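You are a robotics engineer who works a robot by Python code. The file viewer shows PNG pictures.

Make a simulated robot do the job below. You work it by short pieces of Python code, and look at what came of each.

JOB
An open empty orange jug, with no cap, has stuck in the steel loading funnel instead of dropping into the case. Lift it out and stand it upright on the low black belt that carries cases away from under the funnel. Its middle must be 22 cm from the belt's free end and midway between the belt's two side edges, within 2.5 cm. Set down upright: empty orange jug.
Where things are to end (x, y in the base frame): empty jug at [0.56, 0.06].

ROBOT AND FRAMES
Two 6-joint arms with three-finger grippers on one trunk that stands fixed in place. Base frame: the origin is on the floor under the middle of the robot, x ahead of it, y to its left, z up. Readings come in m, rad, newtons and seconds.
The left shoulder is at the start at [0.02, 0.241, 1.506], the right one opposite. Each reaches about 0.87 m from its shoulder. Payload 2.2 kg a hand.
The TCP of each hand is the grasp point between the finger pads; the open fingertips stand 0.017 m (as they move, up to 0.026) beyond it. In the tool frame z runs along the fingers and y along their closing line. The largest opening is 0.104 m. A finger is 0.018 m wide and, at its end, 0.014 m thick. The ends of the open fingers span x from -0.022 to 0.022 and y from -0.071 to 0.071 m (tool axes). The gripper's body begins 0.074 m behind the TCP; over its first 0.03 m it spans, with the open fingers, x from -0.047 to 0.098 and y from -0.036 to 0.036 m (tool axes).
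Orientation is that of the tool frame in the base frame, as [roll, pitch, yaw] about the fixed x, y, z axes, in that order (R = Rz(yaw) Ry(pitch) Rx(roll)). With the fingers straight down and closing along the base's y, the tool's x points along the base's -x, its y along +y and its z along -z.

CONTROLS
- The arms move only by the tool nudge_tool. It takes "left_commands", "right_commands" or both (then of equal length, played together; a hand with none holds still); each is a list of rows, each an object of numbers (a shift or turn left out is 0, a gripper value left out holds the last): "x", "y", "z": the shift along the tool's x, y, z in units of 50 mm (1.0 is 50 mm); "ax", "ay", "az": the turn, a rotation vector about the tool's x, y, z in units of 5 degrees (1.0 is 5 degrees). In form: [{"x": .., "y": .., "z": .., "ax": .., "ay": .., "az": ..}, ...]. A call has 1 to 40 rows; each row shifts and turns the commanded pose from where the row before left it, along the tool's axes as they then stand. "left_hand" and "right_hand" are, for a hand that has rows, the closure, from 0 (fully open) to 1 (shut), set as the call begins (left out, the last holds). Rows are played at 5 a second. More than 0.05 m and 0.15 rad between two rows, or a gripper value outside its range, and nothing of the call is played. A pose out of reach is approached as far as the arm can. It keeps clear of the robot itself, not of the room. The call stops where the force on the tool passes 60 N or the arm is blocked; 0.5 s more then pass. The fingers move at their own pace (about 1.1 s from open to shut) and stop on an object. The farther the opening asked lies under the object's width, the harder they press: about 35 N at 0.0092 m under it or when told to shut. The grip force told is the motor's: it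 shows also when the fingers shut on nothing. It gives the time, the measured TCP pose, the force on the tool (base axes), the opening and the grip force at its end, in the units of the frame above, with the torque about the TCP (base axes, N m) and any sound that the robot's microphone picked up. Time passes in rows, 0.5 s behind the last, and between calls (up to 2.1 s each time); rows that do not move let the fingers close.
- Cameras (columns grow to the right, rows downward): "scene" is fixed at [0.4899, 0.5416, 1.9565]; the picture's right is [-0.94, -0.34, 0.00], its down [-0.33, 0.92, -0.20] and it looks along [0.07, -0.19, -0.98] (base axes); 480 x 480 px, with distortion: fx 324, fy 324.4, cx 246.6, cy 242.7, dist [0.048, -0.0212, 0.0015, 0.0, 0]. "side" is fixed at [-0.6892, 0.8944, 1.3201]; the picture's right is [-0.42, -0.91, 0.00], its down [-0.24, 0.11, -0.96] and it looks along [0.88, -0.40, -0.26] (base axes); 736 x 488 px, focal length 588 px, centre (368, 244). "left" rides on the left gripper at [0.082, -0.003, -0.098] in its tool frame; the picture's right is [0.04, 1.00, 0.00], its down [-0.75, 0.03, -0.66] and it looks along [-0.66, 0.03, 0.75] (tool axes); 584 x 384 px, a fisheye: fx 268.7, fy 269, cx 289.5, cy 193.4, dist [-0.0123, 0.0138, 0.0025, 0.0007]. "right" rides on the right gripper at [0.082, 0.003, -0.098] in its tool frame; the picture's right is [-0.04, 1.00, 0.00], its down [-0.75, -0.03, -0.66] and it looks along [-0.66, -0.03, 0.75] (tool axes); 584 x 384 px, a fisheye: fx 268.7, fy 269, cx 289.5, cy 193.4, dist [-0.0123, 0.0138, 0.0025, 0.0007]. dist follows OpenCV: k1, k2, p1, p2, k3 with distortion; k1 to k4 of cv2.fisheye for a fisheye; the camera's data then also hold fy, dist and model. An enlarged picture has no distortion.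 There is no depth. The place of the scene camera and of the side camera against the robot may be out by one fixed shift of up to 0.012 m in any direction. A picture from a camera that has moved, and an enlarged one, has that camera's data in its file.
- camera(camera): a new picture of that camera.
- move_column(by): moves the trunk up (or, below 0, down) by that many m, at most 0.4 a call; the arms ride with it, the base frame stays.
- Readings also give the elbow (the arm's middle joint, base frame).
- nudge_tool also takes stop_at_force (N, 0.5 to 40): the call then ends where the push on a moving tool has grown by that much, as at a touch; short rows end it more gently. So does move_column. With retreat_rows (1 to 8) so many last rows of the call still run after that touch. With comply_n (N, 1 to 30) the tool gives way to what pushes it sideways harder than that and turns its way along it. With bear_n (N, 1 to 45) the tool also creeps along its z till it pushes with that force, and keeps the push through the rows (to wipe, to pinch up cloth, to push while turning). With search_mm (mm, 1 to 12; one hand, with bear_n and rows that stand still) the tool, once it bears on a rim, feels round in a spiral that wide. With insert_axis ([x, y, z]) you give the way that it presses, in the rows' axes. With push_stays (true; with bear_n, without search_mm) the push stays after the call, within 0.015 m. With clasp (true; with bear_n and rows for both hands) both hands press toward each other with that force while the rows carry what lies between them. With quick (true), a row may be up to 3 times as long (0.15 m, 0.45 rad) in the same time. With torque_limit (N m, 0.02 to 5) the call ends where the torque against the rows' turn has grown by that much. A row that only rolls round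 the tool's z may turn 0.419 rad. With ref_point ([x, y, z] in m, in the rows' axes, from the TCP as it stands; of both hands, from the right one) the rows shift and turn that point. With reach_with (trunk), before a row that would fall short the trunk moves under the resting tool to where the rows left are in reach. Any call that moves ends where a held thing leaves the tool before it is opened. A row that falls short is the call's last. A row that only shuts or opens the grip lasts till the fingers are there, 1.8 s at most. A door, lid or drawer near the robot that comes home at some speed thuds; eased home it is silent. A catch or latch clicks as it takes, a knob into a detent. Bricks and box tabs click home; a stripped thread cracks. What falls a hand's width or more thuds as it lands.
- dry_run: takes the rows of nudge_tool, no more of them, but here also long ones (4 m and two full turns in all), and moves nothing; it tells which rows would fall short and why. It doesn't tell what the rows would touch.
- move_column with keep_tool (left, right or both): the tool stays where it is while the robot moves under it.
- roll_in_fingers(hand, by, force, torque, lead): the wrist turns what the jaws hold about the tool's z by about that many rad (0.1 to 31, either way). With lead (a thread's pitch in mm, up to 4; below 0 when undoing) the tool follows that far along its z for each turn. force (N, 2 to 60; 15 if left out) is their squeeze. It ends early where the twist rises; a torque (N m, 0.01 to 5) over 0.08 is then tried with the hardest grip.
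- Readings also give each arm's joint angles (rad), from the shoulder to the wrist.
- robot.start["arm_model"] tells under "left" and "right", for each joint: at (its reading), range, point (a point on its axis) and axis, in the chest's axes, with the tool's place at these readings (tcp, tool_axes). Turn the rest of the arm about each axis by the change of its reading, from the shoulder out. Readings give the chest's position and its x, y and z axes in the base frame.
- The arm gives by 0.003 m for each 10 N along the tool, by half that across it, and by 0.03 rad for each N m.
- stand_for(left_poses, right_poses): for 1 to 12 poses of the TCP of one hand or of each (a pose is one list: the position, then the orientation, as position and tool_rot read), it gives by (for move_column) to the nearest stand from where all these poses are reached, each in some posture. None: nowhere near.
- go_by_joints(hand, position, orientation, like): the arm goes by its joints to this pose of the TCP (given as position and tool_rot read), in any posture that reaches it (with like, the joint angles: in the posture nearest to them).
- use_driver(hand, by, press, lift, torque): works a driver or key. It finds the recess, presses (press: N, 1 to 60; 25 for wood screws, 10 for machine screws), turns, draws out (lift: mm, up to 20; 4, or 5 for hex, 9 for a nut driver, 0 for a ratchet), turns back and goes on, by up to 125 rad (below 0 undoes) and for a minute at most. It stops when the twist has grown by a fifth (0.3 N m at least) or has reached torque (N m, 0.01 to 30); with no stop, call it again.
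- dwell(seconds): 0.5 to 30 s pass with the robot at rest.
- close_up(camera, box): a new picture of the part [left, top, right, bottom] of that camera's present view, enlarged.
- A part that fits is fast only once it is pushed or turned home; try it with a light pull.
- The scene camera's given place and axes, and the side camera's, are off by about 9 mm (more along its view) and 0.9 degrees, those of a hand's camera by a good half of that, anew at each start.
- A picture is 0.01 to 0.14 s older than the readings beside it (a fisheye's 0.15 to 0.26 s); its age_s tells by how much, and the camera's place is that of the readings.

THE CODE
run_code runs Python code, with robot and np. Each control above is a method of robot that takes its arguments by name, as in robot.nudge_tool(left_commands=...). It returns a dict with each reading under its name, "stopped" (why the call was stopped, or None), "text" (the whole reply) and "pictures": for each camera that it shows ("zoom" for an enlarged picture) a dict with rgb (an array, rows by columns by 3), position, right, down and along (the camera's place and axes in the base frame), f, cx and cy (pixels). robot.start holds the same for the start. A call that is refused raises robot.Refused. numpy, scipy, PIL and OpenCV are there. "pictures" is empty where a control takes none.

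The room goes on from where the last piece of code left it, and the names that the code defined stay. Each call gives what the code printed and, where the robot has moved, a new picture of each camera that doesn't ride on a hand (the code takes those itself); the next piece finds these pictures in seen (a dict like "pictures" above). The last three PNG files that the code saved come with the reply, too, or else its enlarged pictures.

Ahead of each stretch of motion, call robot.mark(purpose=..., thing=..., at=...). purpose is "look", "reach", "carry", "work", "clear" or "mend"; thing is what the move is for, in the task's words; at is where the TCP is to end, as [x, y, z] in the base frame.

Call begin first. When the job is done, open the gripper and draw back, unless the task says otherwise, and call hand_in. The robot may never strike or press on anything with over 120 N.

Request:
begin()

```text
The code runs in /workdir/runs/start0.
clock: 0.0
left_position: [0.3619, 0.5147, 1.2897]
left_tool_rot: [3.141, 0.0, 3.14]
left_force: [0.5, -0.5, -0.9]
left_ft_torque: [0.01, -0.02, 0.01]
left_opening: 0.104
left_grasp_force: 0.0
left_joint angles: [0.003, 1.55, 0.0, 1.888, 1.553, -1.581, 0.318]
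left_elbow: [0.0495, 0.5849, 1.4985]
right_position: [0.5155, -0.2407, 1.1167]
right_tool_rot: [-3.141, -0.002, -3.142]
right_force: [-0.2, -0.3, 0.2]
right_ft_torque: [-0.01, 0.01, -0.02]
right_opening: 0.1041
right_grasp_force: 0.0
right_joint angles: [0.515, 0.0, 0.0, 1.497, 0.0, -2.011, 0.0]
right_elbow: [0.2129, -0.2392, 1.2239]
trunk travel left (down, up): [-0.698, 0.044]
chest position: [0.0008, 0.0003, 1.5061]
chest axes: [[1.0, 0.0, -0.0008], [0.0, 1.0, -0.0002], [0.0008, 0.0002, 1.0]]
at 0 s; pictures: scene, side
```

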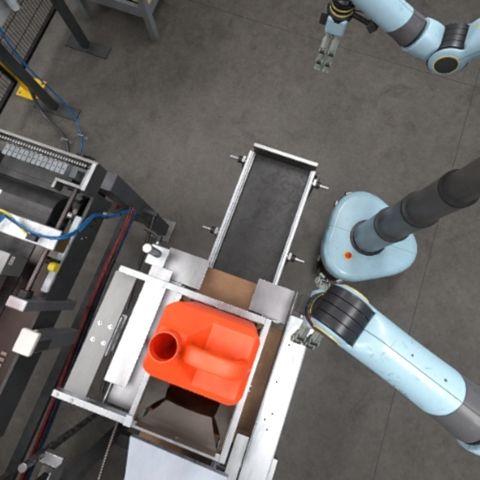

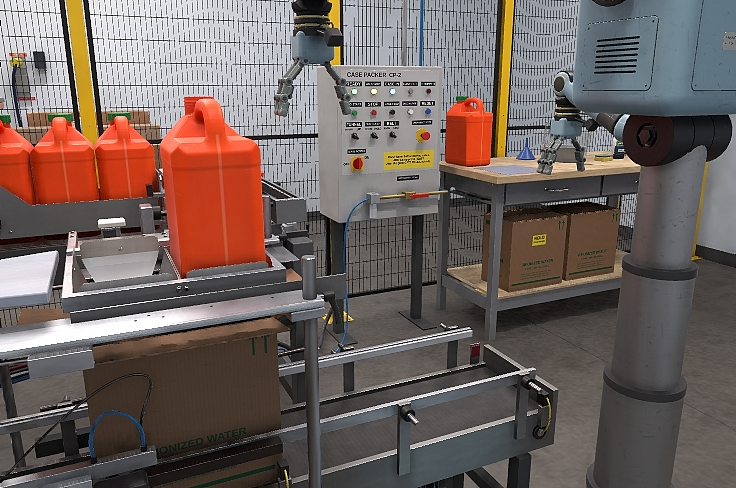

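```python
import cv2, json
from PIL import Image
print(robot.start.keys())
print(robot.start["arm_model"])
for k,p in robot.start["pictures"].items():
    print(k, {a:b for a,b in p.items() if a!='rgb'})
z1=robot.close_up(camera="scene", box=[120,270,300,450])['pictures']['zoom']
z2=robot.close_up(camera="side", box=[100,80,340,320])['pictures']['zoom']
for z in (z1,z2): print({a:b for a,b in z.items() if a!='rgb'}, z['rgb'].shape)
Image.fromarray(z1['rgb']).save('z1.png');Image.fromarray(z2['rgb']).save('z2.png')
L0=robot.camera(camera="left")['pictures']['left']
print({a:b for a,b in L0.items() if a!='rgb'})
Image.fromarray(L0['rgb']).save('l0.png')
```

```text
dict_keys(['stopped', 'text', 'clock', 'left_position', 'left_tool_rot', 'left_force', 'left_ft_torque', 'left_opening', 'left_grasp_force', 'left_joint angles', 'left_elbow', 'right_position', 'right_tool_rot', 'right_force', 'right_ft_torque', 'right_opening', 'right_grasp_force', 'right_joint angles', 'right_elbow', 'trunk travel left (down, up)', 'chest position', 'chest axes', 'pictures', 'arm_model'])
{'left': {'at': [0.00436, 1.55055, 0.0, 1.88775, 1.55282, -1.58074, 0.31678], 'range': [[-1.15192, 2.96706], [-0.40143, 2.56563], [0.0, 0.0], [0.03491, 2.51327], [-2.86234, 2.86234], [-2.00713, 2.00713], [-3.00197, 3.00197]], 'point': [[0.0195, 0.1699, 0.0003], [0.0195, 0.2409, 0.0003], [0.0195, 0.3438, -0.0018], [0.05, 0.584, -0.0064], [0.1558, 0.5814, -0.0059], [0.3605, 0.5142, -0.0036], [0.3605, 0.5143, -0.0586]], 'axis': [[0.0, -1.0, -0.0002], [1.0, 0.0, 0.0047], [0.0, 0.0, 0.0], [0.0047, -0.02, -0.9998], [-0.9502, 0.3115, -0.0107], [-0.3116, -0.9502, -0.0004], [-0.0008, -0.0002, 1.0]], 'slides': [False, False, False, False, False, False, False], 'tcp': [0.3606, 0.5143, -0.2157], 'tool_axes': [[-1.0, 0.0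, -0.0008], [0.0, 1.0, 0.0002], [0.0008, 0.0002, -1.0]]}, 'right': {'at': [0.51417, 0.0, 0.0, 1.49679, 0.0, -2.0101, 0.0], 'range': [[-1.15192, 2.96706], [-0.40143, 2.56563], [0.0, 0.0], [0.03491, 2.51327], [-2.86234, 2.86234], [-2.00713, 2.00713], [-3.00197, 3.00197]], 'point': [[0.0195, -0.1705, 0.0002], [0.0195, -0.2415, 0.0002], [0.0702, -0.2415, -0.0894], [0.2149, -0.2414, -0.2836], [0.3196, -0.2414, -0.2679], [0.5144, -0.2415, -0.176], [0.5145, -0.2414, -0.231]], 'axis': [[0.0, -1.0, -0.0002], [-0.8705, 0.0001, -0.4921], [0.0, 0.0, 0.0], [0.0, -1.0, -0.0002], [0.9045, -0.0001, 0.4264], [0.0, -1.0, -0.0001], [0.0013, 0.0001, -1.0]], 'slides': [False, False, False, False, False, False, False], 'tcp': [0.5147, -0.2414, -0.3882], 'tool_axes': [[-1.0, 0.0001, -0.0013], [0.0001, 1.0, 0.0001], [0.0013, 0.0001, -1.0]]}}
scene {'position': array([0.4899, 0.5416, 1.9565]), 'right': array([-0.9419, -0.3359,  0.    ]), 'down': array([-0.3291,  0.9227, -0.2006]), 'along': array([ 0.0674, -0.189 , -0.9797]), 'f': 324.0, 'cx': 246.6, 'cy': 242.7, 'fy': 324.4, 'dist': array([ 0.048 , -0.0212,  0.0015,  0.    ,  0.    ]), 'model': 'radial', 'age_s': 0.034}
right {'position': array([ 0.4338, -0.2373,  1.2149]), 'right': array([ 4.140e-02,  9.991e-01, -6.000e-04]), 'down': array([ 0.7535, -0.0309,  0.6567]), 'along': array([ 0.6562, -0.0276, -0.7541]), 'f': 268.7, 'cx': 289.5, 'cy': 193.4, 'fy': 269.0, 'dist': array([-0.0123,  0.0138,  0.0025,  0.0007]), 'model': 'fisheye', 'age_s': 0.179}
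left {'position': array([0.2798, 0.5107, 1.3852]), 'right': array([-4.220e-02,  9.991e-01,  6.000e-04]), 'down': array([0.7533, 0.0313, 0.6568]), 'along': array([ 0.6563,  0.0282, -0.754 ]), 'f': 268.7, 'cx': 289.5, 'cy': 193.4, 'fy': 269.0, 'dist': array([-0.0123,  0.0138,  0.0025,  0.0007]), 'model': 'fisheye', 'age_s': 0.227}
side {'position': array([-0.6892,  0.8944,  1.3201]), 'right': array([-0.4182, -0.9084,  0.    ]), 'down': array([-0.2386,  0.1098, -0.9649]), 'along': array([ 0.8765, -0.4035, -0.2627]), 'f': 587.7, 'cx': 368.0, 'cy': 244.0, 'age_s': 0.023}
{'position': array([0.4899, 0.5416, 1.9565]), 'right': array([-0.9419, -0.3359,  0.    ]), 'down': array([-0.3291,  0.9227, -0.2006]), 'along': array([ 0.0674, -0.189 , -0.9797]), 'f': 868.9, 'cx': 336.9, 'cy': -68.7, 'age_s': 0.034} (480, 480, 3)
{'position': array([-0.6892,  0.8944,  1.3201]), 'right': array([-0.4182, -0.9084,  0.    ]), 'down': array([-0.2386,  0.1098, -0.9649]), 'along': array([ 0.8765, -0.4035, -0.2627]), 'f': 1195.0, 'cx': 668.9, 'cy': 333.5, 'age_s': 0.023} (488, 736, 3)
{'position': array([0.2798, 0.5107, 1.3852]), 'right': array([-4.220e-02,  9.991e-01,  6.000e-04]), 'down': array([0.7533, 0.0313, 0.6568]), 'along': array([ 0.6563,  0.0282, -0.754 ]), 'f': 268.7, 'cx': 289.5, 'cy': 193.4, 'fy': 269.0, 'dist': array([-0.0123,  0.0138,  0.0025,  0.0007]), 'model': 'fisheye', 'age_s': 0.227}
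at 0 s; pictures: z1.png, z2.png, l0.png
```

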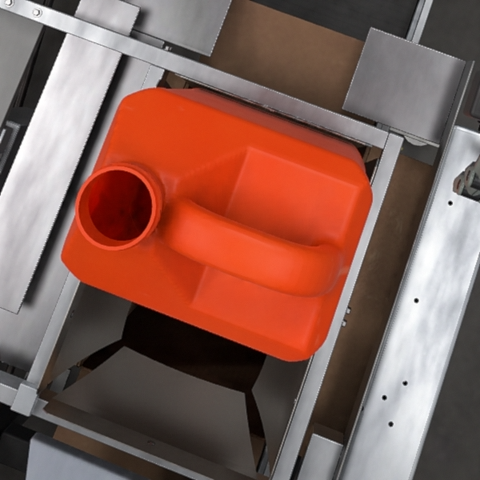

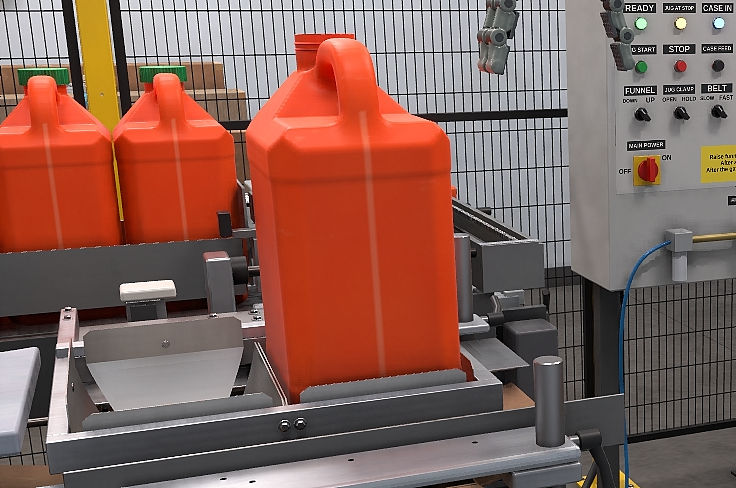

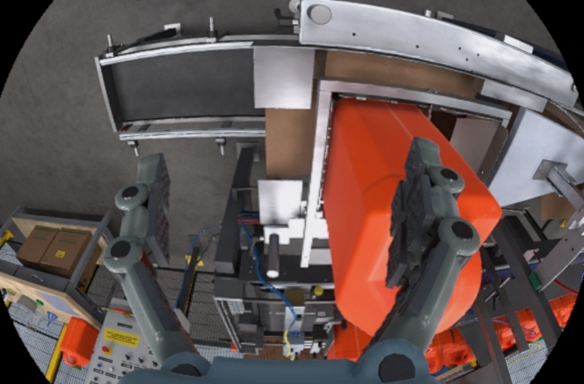

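```python
from scipy.spatial.transform import Rotation as Rot
def ray(p,u,v):
    fx=p['f']; fy=p.get('fy',fx)
    K=np.array([[fx,0,p['cx']],[0,fy,p['cy']],[0,0,1.]])
    pt=np.array([[[u,v]]],float)
    m=p.get('model')
    if m=='fisheye': n=cv2.fisheye.undistortPoints(pt,K,np.array(p['dist'],float))[0,0]
    elif m=='radial': n=cv2.undistortPoints(pt,K,np.array(p['dist'],float))[0,0]
    else: n=np.array([(u-p['cx'])/fx,(v-p['cy'])/fy])
    d=np.array(p['right'])*n[0]+np.array(p['down'])*n[1]+np.array(p['along'])
    return np.array(p['position'],float), d/np.linalg.norm(d)
def proj(p,X):
    X=np.atleast_2d(np.array(X,float))-np.array(p['position'])
    c=np.stack([X@p['right'],X@p['down'],X@p['along']],1)
    fx=p['f']; fy=p.get('fy',fx)
    K=np.array([[fx,0,p['cx']],[0,fy,p['cy']],[0,0,1.]])
    m=p.get('model')
    if m=='fisheye': return cv2.fisheye.projectPoints(c[None],np.zeros(3),np.zeros(3),K,np.array(p['dist'],float))[0][0]
    d=np.array(p['dist'],float) if m=='radial' else np.zeros(5)
    return cv2.projectPoints(c,np.zeros(3),np.zeros(3),K,d)[0][:,0]
def tri(*obs):
    A=np.zeros((3,3));b=np.zeros(3);rs=[]
    for p,u,v in obs:
        o,d=ray(p,u,v);M=np.eye(3)-np.outer(d,d);A+=M;b+=M@o;rs.append((o,M))
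    X=np.linalg.solve(A,b)
    return X.round(4),[round(float(np.linalg.norm(M@(X-o))),4) for o,M in rs]
def onz(p,u,v,z):
    o,d=ray(p,u,v);return (o+d*(z-o[2])/d[2]).round(4)
def onax(p,u,v,ax,val):
    o,d=ray(p,u,v);return (o+d*(val-o[ax])/d[ax]).round(4)
def zoom(cam,box,name=None,scale=1):
    z=robot.close_up(camera=cam, box=box)['pictures']['zoom']
    if name:
        im=Image.fromarray(z['rgb'])
        if scale!=1: im=im.resize((int(im.width*scale),int(im.height*scale)),Image.LANCZOS)
        im.save(name)
    return z
print('neck', tri((z1,113,207),(z2,325,37)))
z3=zoom('side',[150,80,270,170],'z3.png')
z4=zoom('scene',[190,130,340,320],'z4.png')
z5=zoom('side',[270,290,570,488],'z5.png')
print(z3['rgb'].shape,z4['rgb'].shape,z5['rgb'].shape)
```

```text
neck (array([0.6236, 0.6737, 1.289 ]), [0.0103, 0.0103])
(488, 736, 3) (480, 480, 3) (488, 736, 3)
at 0 s; pictures: z3.png, z4.png, z5.png
```

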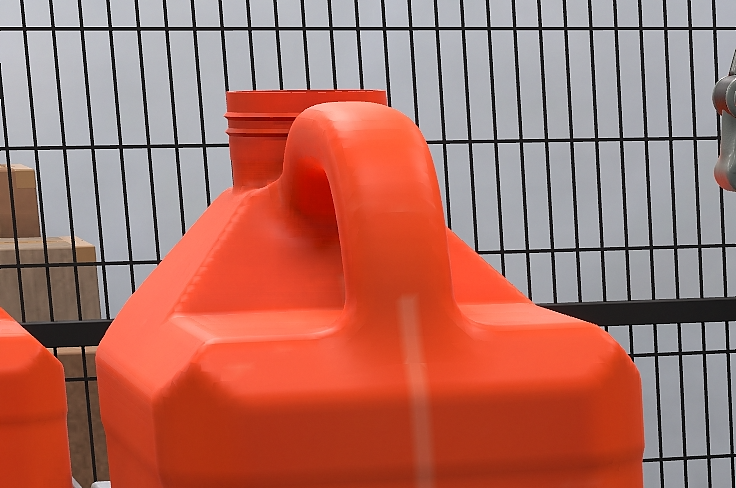

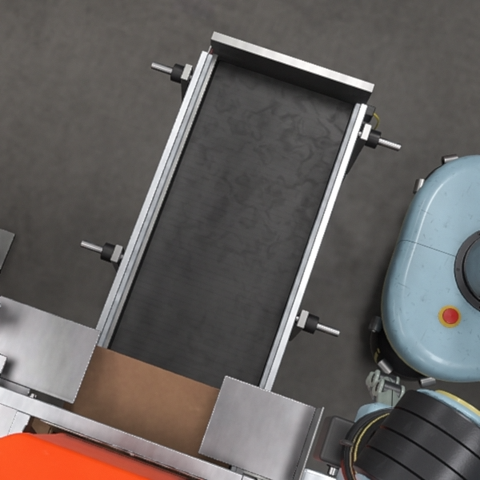

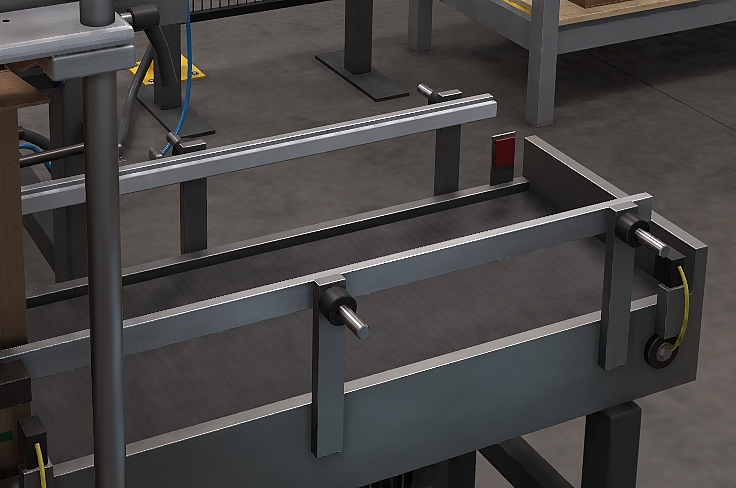

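```python
R0=robot.camera(camera="right")['pictures']['right']
Image.fromarray(R0['rgb']).resize((1168,768),Image.LANCZOS).save('r0.png')
Image.fromarray(L0['rgb']).resize((1168,768),Image.LANCZOS).save('l0.png')
z6=zoom('left',[80,0,330,165],'z6.png',1.5)
print(z6['rgb'].shape)
```

```text
(584, 584, 3)
at 0 s; pictures: r0.png, l0.png, z6.png
```

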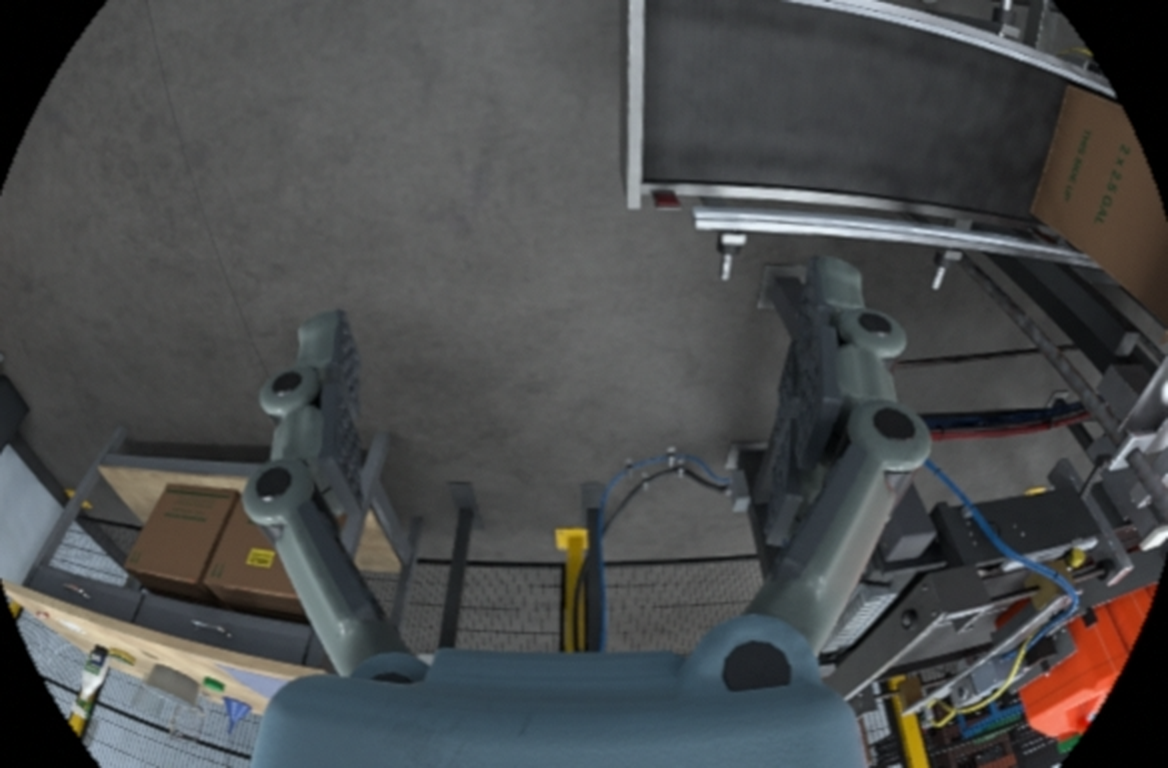

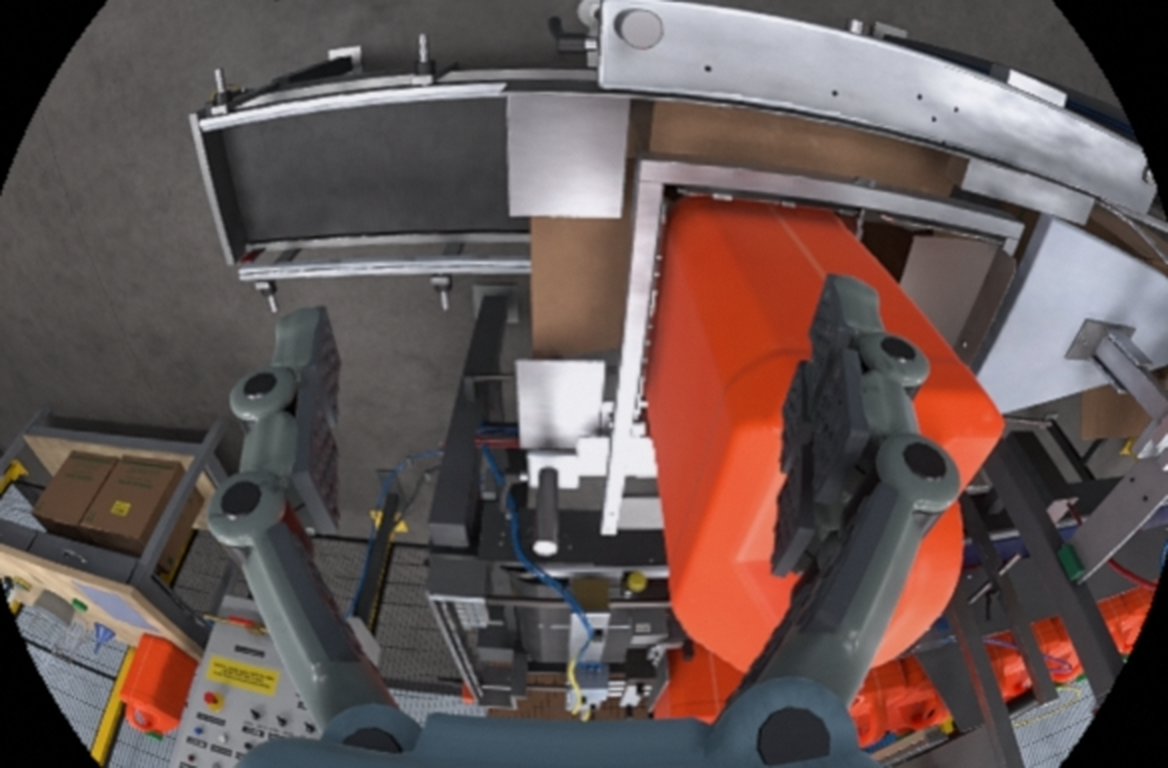

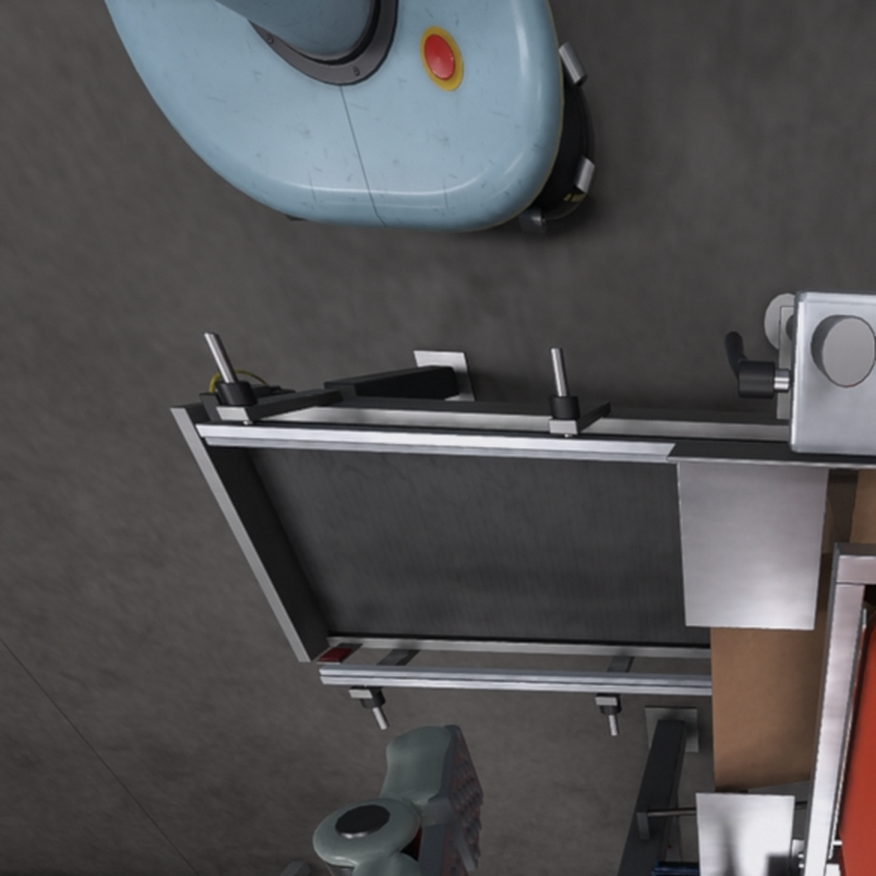

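```python
z7=zoom('right',[300,0,560,170],'z7.png',1.5)
z8=zoom('left',[280,0,560,280],'z8.png',1.5)
z9=zoom('scene',[110,230,350,470],'z9.png',2)
```

```text
at 0 s; pictures: z7.png, z8.png, z9.png
```

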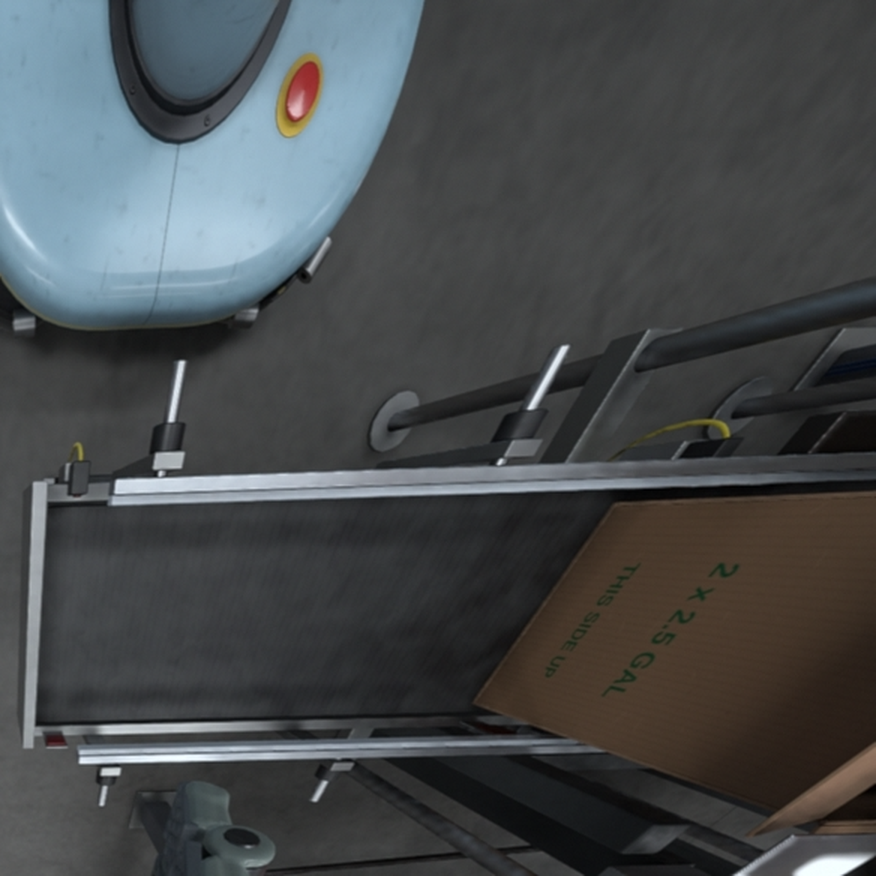

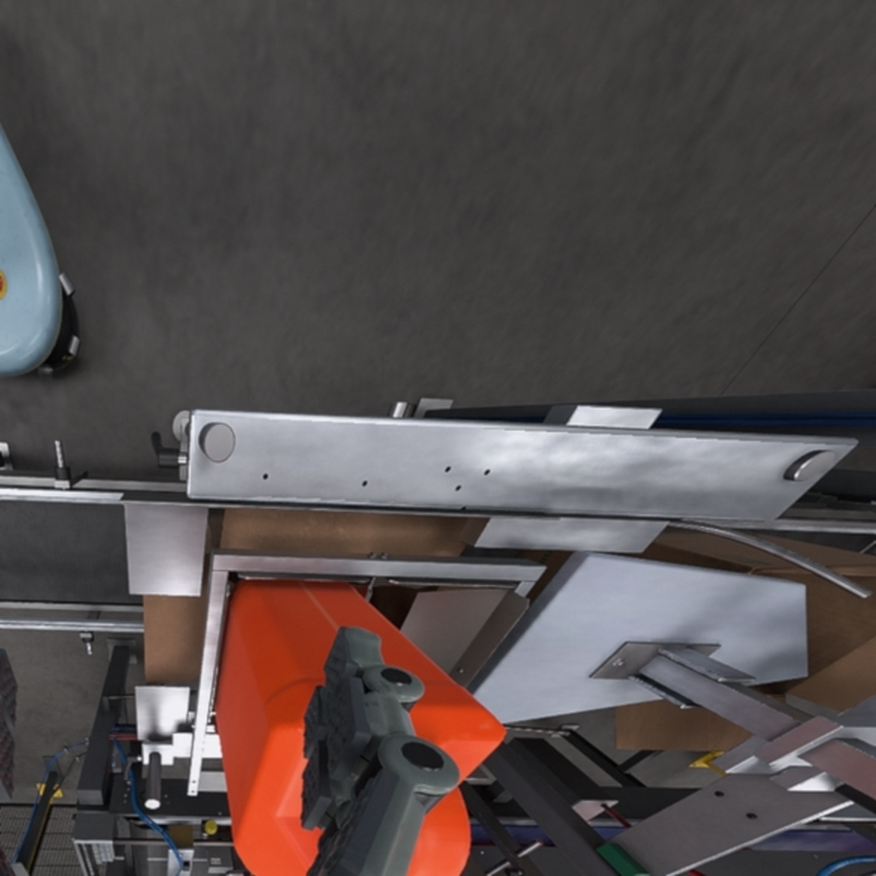

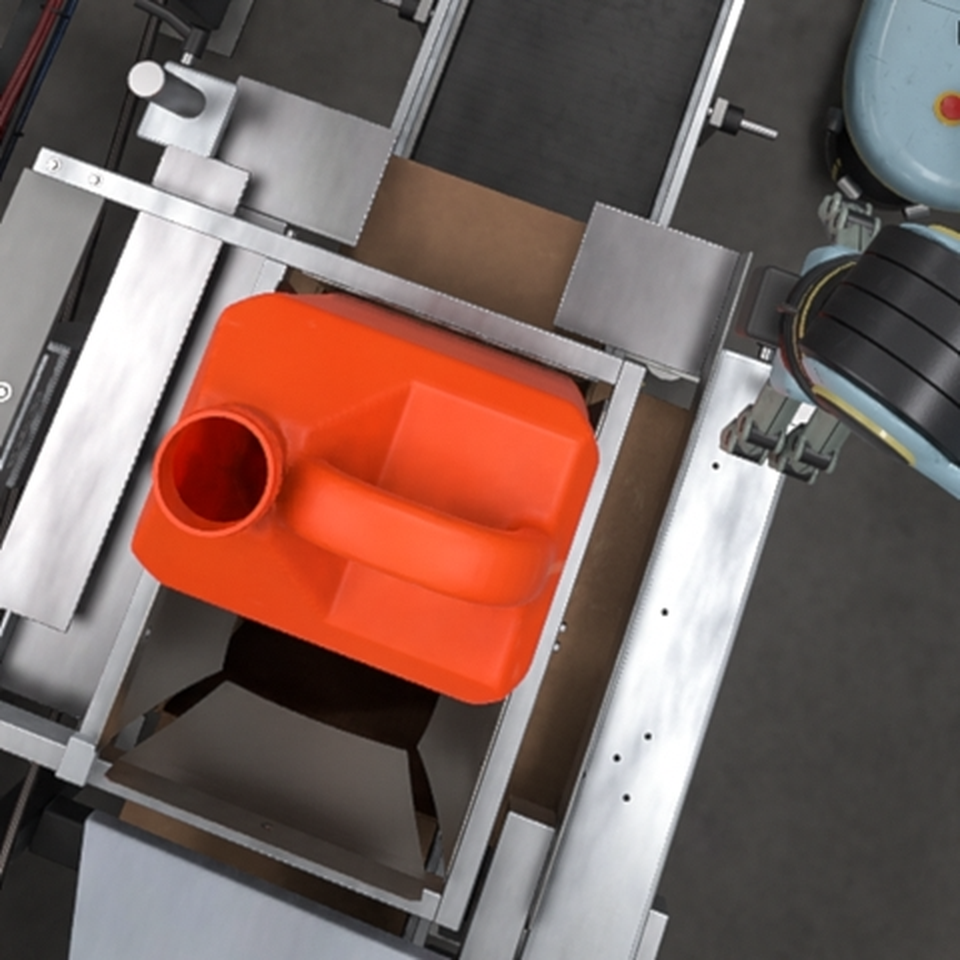

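```python
z10=zoom('side',[40,190,340,390],'z10.png',1.5)
z11=zoom('side',[255,20,375,130],'z11.png')
z12=zoom('side',[510,100,610,190],'z12.png')
```

```text
at 0 s; pictures: z10.png, z11.png, z12.png
```

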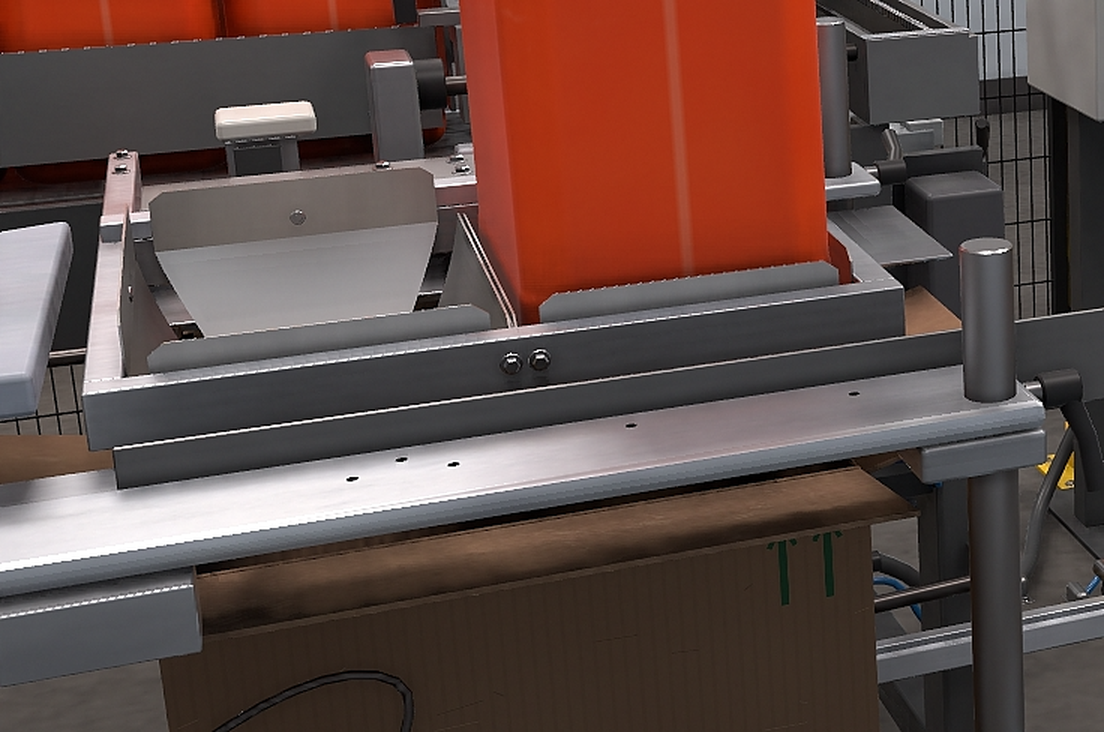

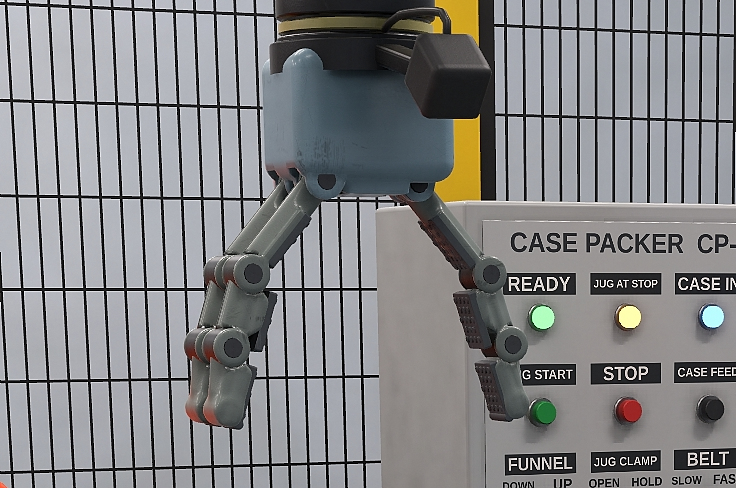

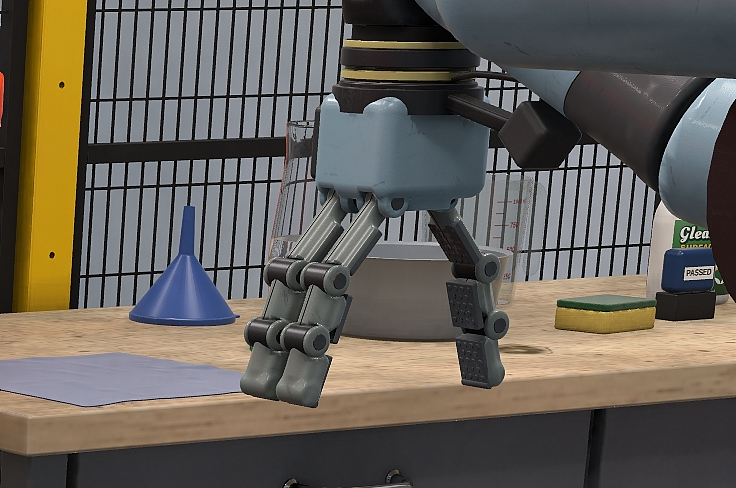

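```python
from scipy.optimize import least_squares
def S(p,cam,s): return lambda u,v:(cam,p,(u+.5)/s-.5,(v+.5)/s-.5)
a1=S(z1,'scene',1);a2=S(z2,'side',1);a3=S(z3,'side',1);a4=S(z4,'scene',1);a5=S(z5,'side',1)
a6=S(z6,'left',1.5);a7=S(z7,'right',1.5);a8=S(z8,'left',1.5);a9=S(z9,'scene',2);a10=S(z10,'side',1.5);a11=S(z11,'side',1);a12=S(z12,'side',1)
pts={
'endfar':[a4(213,32),a5(535,135),a6(300,661),a7(24,747)],
'endnear':[a4(374,84),a5(708,245),a6(171,407),a7(33,482)],
'P1':[a4(152,66),a5(421,89),a6(384,727),a7(103,805)],
'P2':[a4(81,244),a5(171,139),a6(615,734),a7(314,800)],
'P3':[a4(400,148),a5(665,250),a6(210,335),a7(180,361)],
'P4':[a4(339,333),a5(363,331),a6(556,349),a7(564,346),a9(776,134)],
'estop':[a4(450,316),a6(440,58),a7(303,90)],
'h1':[a9(716,466),a8(265,476),a10(853,394)],
'h2':[a9(665,612),a8(365,483),a10(631,426)],
'h3':[a9(648,736),a8(447,469),a10(453,464)],
'h4':[a9(617,758),a8(458,488),a10(401,460)],
'h5':[a9(626,798),a8(487,472),a10(352,479)],
'postfar':[a9(146,79),a8(152,803),a10(828,20)],
'postnear':[a8(217,442),a10(986,246),a6(845,350)],
'funcorner':[a9(645,367),a8(214,554),a10(904,288)],
'funcorner2':[a9(459,929),a8(546,566),a10(84,396)],
'neck':[a9(213,474),a3(306,92)],
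'plate':[a9(555,323),a6(813,629)],
'plate2':[a9(597,203),a6(686,626)],
'plate3':[a9(392,129),a6(696,794),a10(952,256)],
}
st=robot.start
lp=np.array(st['left_position']);rp=np.array(st['right_position'])
known=[(lp+[0,0,-0.017],[a11(362,424)]),(rp+[0,0,-0.017],[a12(381,394)])]
cams=['scene','side','left','right']
def corr(p,x):
    R=Rot.from_rotvec(x[3:]).as_matrix();q=dict(p)
    q['position']=np.array(p['position'])+x[:3]
    for k in('right','down','along'):q[k]=R@np.array(p[k])
    return q
names=list(pts)
X0=np.array([tri(*[(p,u,v) for c,p,u,v in pts[n]])[0] for n in names])
def res(x):
    C={c:x[6*i:6*i+6] for i,c in enumerate(cams)};X=x[24:].reshape(-1,3);r=[]
    for c in cams:
        s=1 if c in('scene','side') else .55
        r+=list(C[c][:3]/(0.008*s if s==1 else 0.003))+list(C[c][3:]/(np.radians(.55)*s))
    for P,obs in list(zip(X,[pts[n] for n in names]))+known:
        for c,p,u,v in obs:
            q=corr(p,C[c]);o,d=ray(q,u,v);e=(P-o)/np.linalg.norm(P-o)
            r+=list((e-d)/(0.0012 if c in('scene','side') else .0018))
    return np.array(r)
sol=least_squares(res,np.r_[np.zeros(24),X0.ravel()])
C={c:sol.x[6*i:6*i+6] for i,c in enumerate(cams)}
print(sol.cost,len(sol.fun))
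for c in cams:print(c,C[c][:3].round(4),np.degrees(C[c][3:]).round(2))
def T(*obs): return tri(*[(corr(p,C[c]),u,v) for c,p,u,v in obs])
def Z(o,z): c,p,u,v=o; return onz(corr(p,C[c]),u,v,z)
def AX(o,ax,z): c,p,u,v=o; return onax(corr(p,C[c]),u,v,ax,z)
for n in names: print(n,T(*pts[n]))
```

```text
22.086952393015327 222
scene [-0.0099  0.0049  0.0161] [ 0.91 -0.18  0.  ]
side [-0.0019 -0.0038  0.0041] [ 0.02 -0.29 -0.13]
left [ 0.0042  0.0029 -0.0057] [ 0.09  0.3  -0.46]
right [-0.0004  0.0017 -0.0011] [-0.06 -0.03  0.62]
endfar (array([ 0.7104, -0.1774,  0.5335]), [0.0011, 0.0008, 0.0006, 0.0024])
endnear (array([ 0.3936, -0.1776,  0.5337]), [0.0006, 0.0004, 0.0009, 0.0003])
P1 (array([ 0.7843, -0.0486,  0.5947]), [0.0012, 0.0016, 0.0018, 0.0012])
P2 (array([0.787 , 0.3   , 0.5917]), [0.0012, 0.0015, 0.0013, 0.0013])
P3 (array([ 0.3205, -0.049 ,  0.5949]), [0.0019, 0.0002, 0.0016, 0.0007])
P4 (array([0.3213, 0.2998, 0.5951]), [0.0012, 0.0005, 0.0005, 0.0014, 0.0011])
estop (array([0.0753, 0.1307, 0.2748]), [0.0014, 0.0008, 0.0006])
h1 (array([0.327 , 0.6177, 0.9429]), [0.0003, 0.0005, 0.0003])
h2 (array([0.3297, 0.7297, 0.943 ]), [0.0002, 0.0004, 0.0003])
h3 (array([0.3142, 0.8146, 0.9431]), [0.0, 0.0001, 0.0001])
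h4 (array([0.3307, 0.8365, 0.9431]), [0.0002, 0.0004, 0.0003])
h5 (array([0.3155, 0.8594, 0.9431]), [0.0003, 0.0005, 0.0004])
postfar (array([0.8129, 0.4936, 1.0479]), [0.0006, 0.0004, 0.0004])
postnear (array([0.297 , 0.5529, 1.0216]), [0.0007, 0.0013, 0.0006])
funcorner (array([0.4027, 0.5664, 0.9714]), [0.0005, 0.0005, 0.0001])
funcorner2 (array([0.4021, 0.9691, 0.9724]), [0.0005, 0.0007, 0.0003])
neck (array([0.6124, 0.6793, 1.3046]), [0.0004, 0.0004])
plate (array([0.4771, 0.5594, 0.9145]), [0.0003, 0.0003])
plate2 (array([0.477 , 0.458 , 0.9169]), [0.0003, 0.0003])
plate3 (array([0.6553, 0.457 , 0.9078]), [0.0006, 0.0009, 0.0005])
at 0 s; pictures: none, as the robot has not moved
```

```python
print('belt corner',T(a5(529,191),a7(38,724),a6(329,637)))
print('frame top corner',T(a5(529,182),a7(37,728),a6(328,641)))
def plane(o1,o2):
    c,p,u,v=o1;o,d1=ray(corr(p,C[c]),u,v);c,p,u,v=o2;o,d2=ray(corr(p,C[c]),u,v);n=np.cross(d1,d2);return o,n/np.linalg.norm(n)
def onplane(ob,pl):
    c,p,u,v=ob;o,d=ray(corr(p,C[c]),u,v);return (o+d*((pl[0]-o)@pl[1])/(d@pl[1])).round(4)
z13=zoom('left',[310,80,520,340],'z13.png',1.5)
z14=zoom('side',[145,85,285,295],'z14.png',2)
z15=zoom('scene',[135,285,270,420],'z15.png',2)
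print('rail ends',T(a5(495,101),a7(79,752),a6(321,668)), T(a5(652,196),a7(115,480),a6(197,424)))
```

```text
belt corner (array([ 0.692 , -0.1542,  0.4743]), [0.0061, 0.0044, 0.0069])
frame top corner (array([ 0.6958, -0.1555,  0.4828]), [0.0049, 0.0034, 0.0049])
rail ends (array([ 0.6896, -0.099 ,  0.6019]), [0.0026, 0.0018, 0.003]) (array([ 0.3989, -0.0984,  0.6074]), [0.001, 0.0008, 0.0008])
at 0 s; pictures: z13.png, z14.png, z15.png
```

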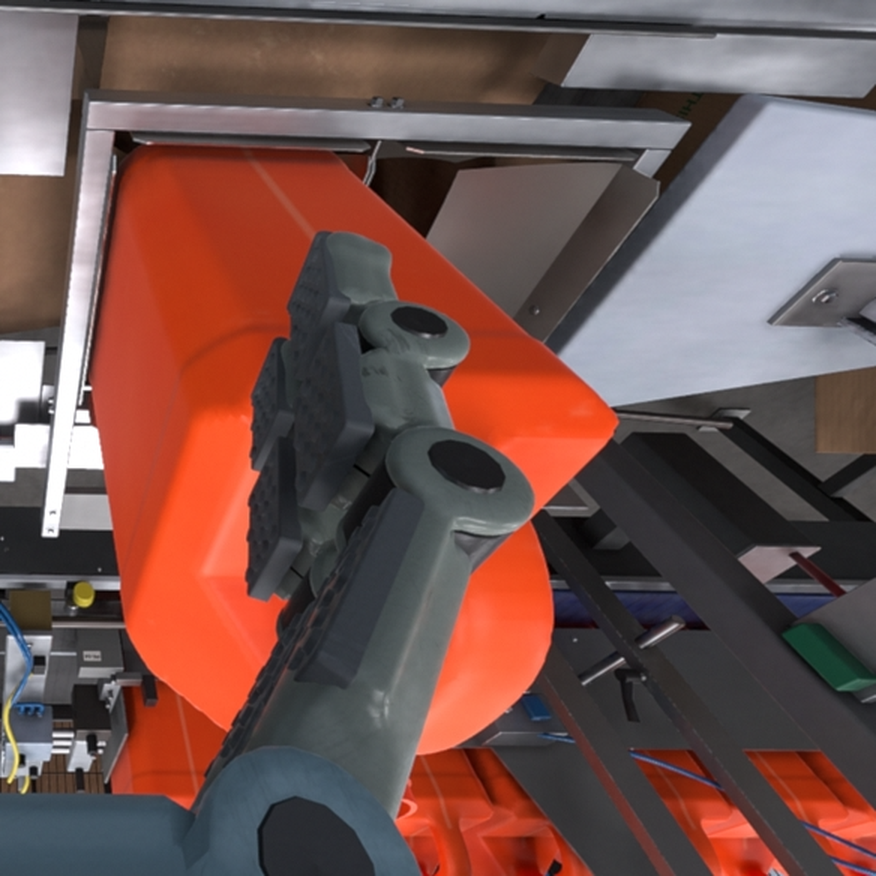

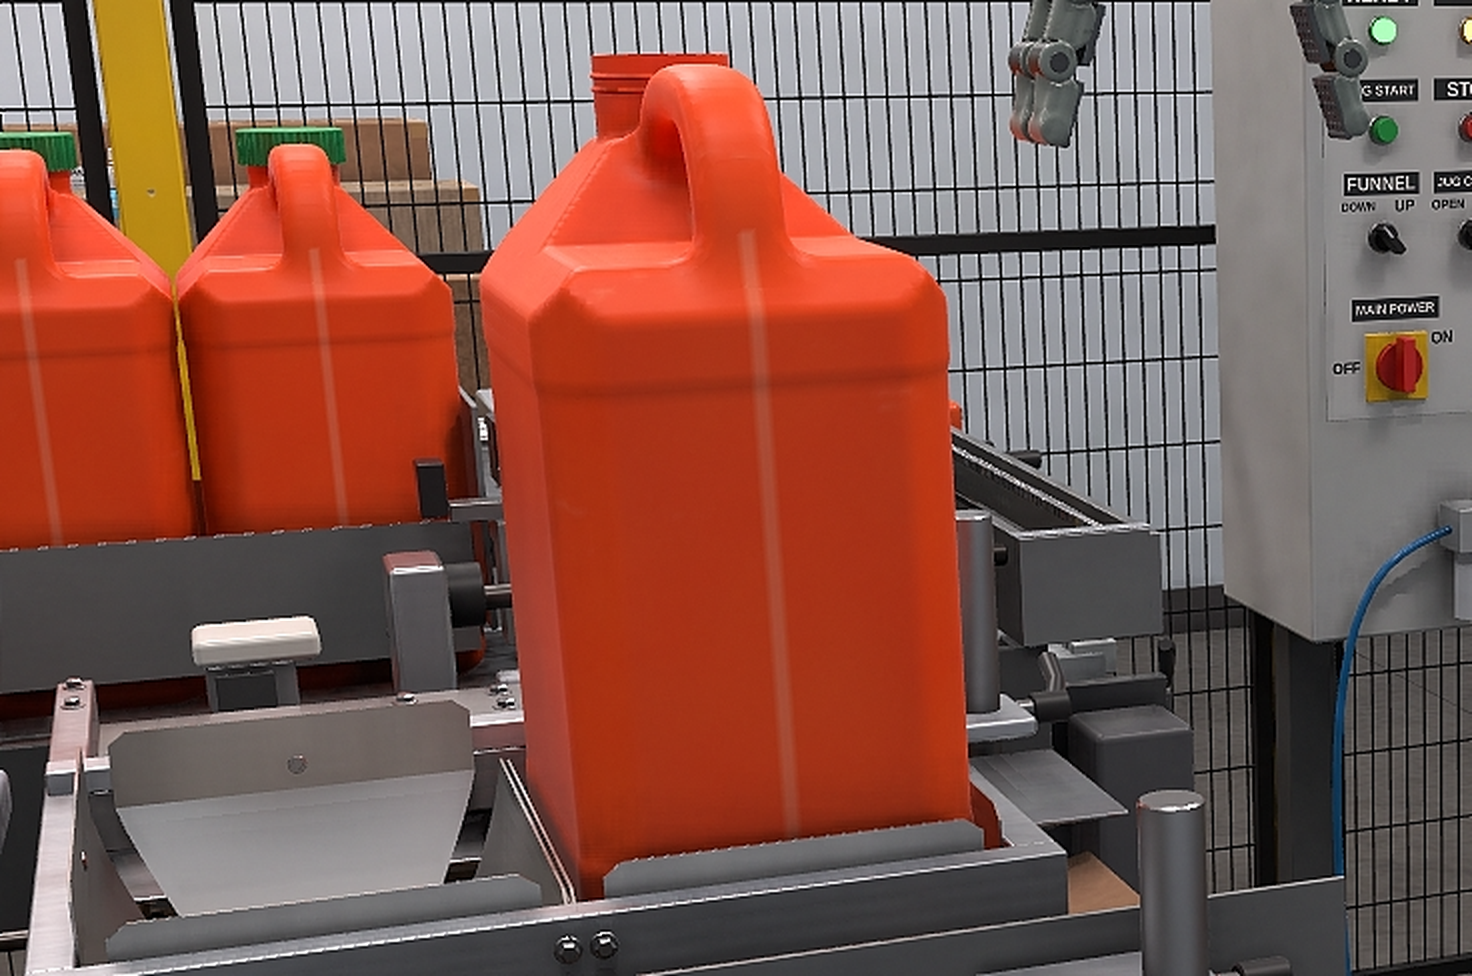

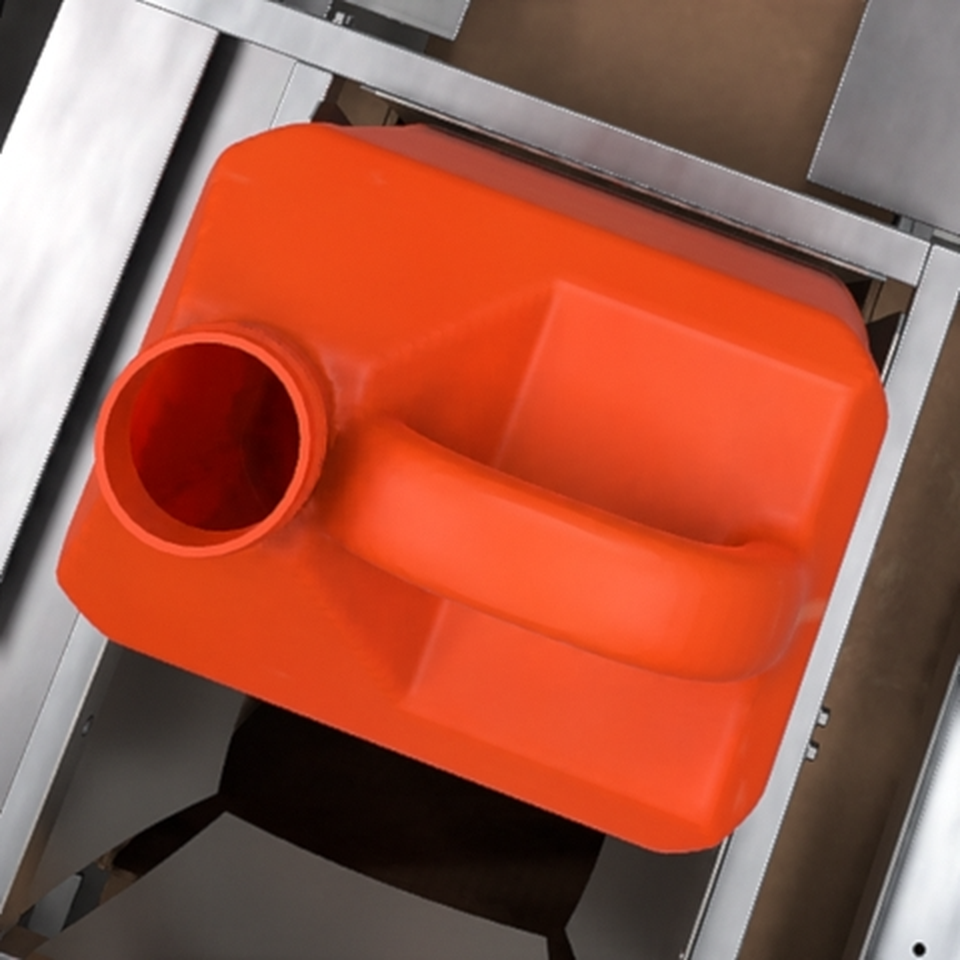

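```python
a13=S(z13,'left',1.5);a14=S(z14,'side',2);a15=S(z15,'scene',2)
pl=plane(a14(746,232),a14(792,835))
print('seam', onplane(a13(247,152),pl), onplane(a13(312,238),pl), T(a14(746,232),a15(800,615)))
print('deck corner -y far',T(a15(558,286),a13(203,574)), T(a15(558,286),a13(203,574),a14(850,236)))
print('deck corner +y far',T(a15(408,705),a14(546,246)))
print('deck corner +y near',T(a15(718,818),a14(574,270)))
print('deck corner -y near',T(a15(850,388),a14(915,258)))
print('neck',T(a15(204,444),a14(659,55)))
for z in (1.28,1.285):
  print('handle edges',z,[Z(a15(*q),z) for q in [(400,421),(500,470),(600,510),(680,540)]],'\n',[Z(a15(*q),z) for q in [(350,550),(445,600),(560,642),(650,673)]])
print('outline',[Z(a15(*q),1.19) for q in [(225,152),(310,122),(57,572),(105,636),(660,852),(720,846),(760,795),(887,410),(850,335)]])
for y in (0.673,0.678):
  print('handle top',[AX(a14(*q),1,y) for q in [(690,65),(710,65),(725,70)]])
  print('handle silhouette left cam',[AX(a13(*q),1,y) for q in [(535,525),(553,600),(545,660),(510,710),(470,738),(425,753)]])
```

```text
seam [0.431  0.6777 0.9763] [0.4331 0.6784 1.0933] (array([0.4375, 0.6783, 1.2382]), [0.0005, 0.0005])
deck corner -y far (array([0.5408, 0.6129, 1.2288]), [0.0004, 0.0004]) (array([0.5413, 0.6133, 1.2276]), [0.0006, 0.0009, 0.0007])
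deck corner +y far (array([0.5399, 0.744 , 1.2276]), [0.0, 0.0])
deck corner +y near (array([0.4407, 0.7445, 1.2253]), [0.0016, 0.0016])
deck corner -y near (array([0.4441, 0.6105, 1.2249]), [0.0015, 0.0015])
neck (array([0.6119, 0.6793, 1.305 ]), [0.0001, 0.0001])
handle edges 1.28 [array([0.566 , 0.6593, 1.28  ]), array([0.534 , 0.6622, 1.28  ]), array([0.5032, 0.6628, 1.28  ]), array([0.4788, 0.6627, 1.28  ])] 
 [array([0.5665, 0.697 , 1.28  ]), array([0.5361, 0.7005, 1.28  ]), array([0.5013, 0.7   , 1.28  ]), array([0.4745, 0.6991, 1.28  ])]
handle edges 1.285 [array([0.5654, 0.6585, 1.285 ]), array([0.5336, 0.6614, 1.285 ]), array([0.503, 0.662, 1.285]), array([0.4789, 0.6619, 1.285 ])] 
 [array([0.5659, 0.6959, 1.285 ]), array([0.5357, 0.6994, 1.285 ]), array([0.5012, 0.6989, 1.285 ]), array([0.4745, 0.698 , 1.285 ])]
outline [array([0.6634, 0.6135, 1.19  ]), array([0.6404, 0.5949, 1.19  ]), array([0.6641, 0.7547, 1.19  ]), array([0.642 , 0.7674, 1.19  ]), array([0.4524, 0.7677, 1.19  ]), array([0.4353, 0.7597, 1.19  ]), array([0.4285, 0.7413, 1.19  ]), array([0.4292, 0.6174, 1.19  ]), array([0.4484, 0.5992, 1.19  ])]
handle top [array([0.5715, 0.673 , 1.3012]), array([0.5233, 0.673 , 1.302 ]), array([0.49  , 0.673 , 1.3006])]
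handle silhouette left cam [array([0.4287, 0.673 , 1.2769]), array([0.4397, 0.673 , 1.2945]), array([0.4548, 0.673 , 1.3049]), array([0.478, 0.673, 1.31 ]), array([0.5015, 0.673 , 1.3104]), array([0.5287, 0.673 , 1.3068])]
handle top [array([0.5425, 0.678 , 1.3018]), array([0.4954, 0.678 , 1.3025]), array([0.4629, 0.678 , 1.3011])]
handle silhouette left cam [array([0.4333, 0.678 , 1.2736]), array([0.4446, 0.678 , 1.2919]), array([0.4601, 0.678 , 1.3025]), array([0.4841, 0.678 , 1.3079]), array([0.5083, 0.678 , 1.3082]), array([0.5363, 0.678 , 1.3046])]
at 0 s; pictures: none, as the robot has not moved
```

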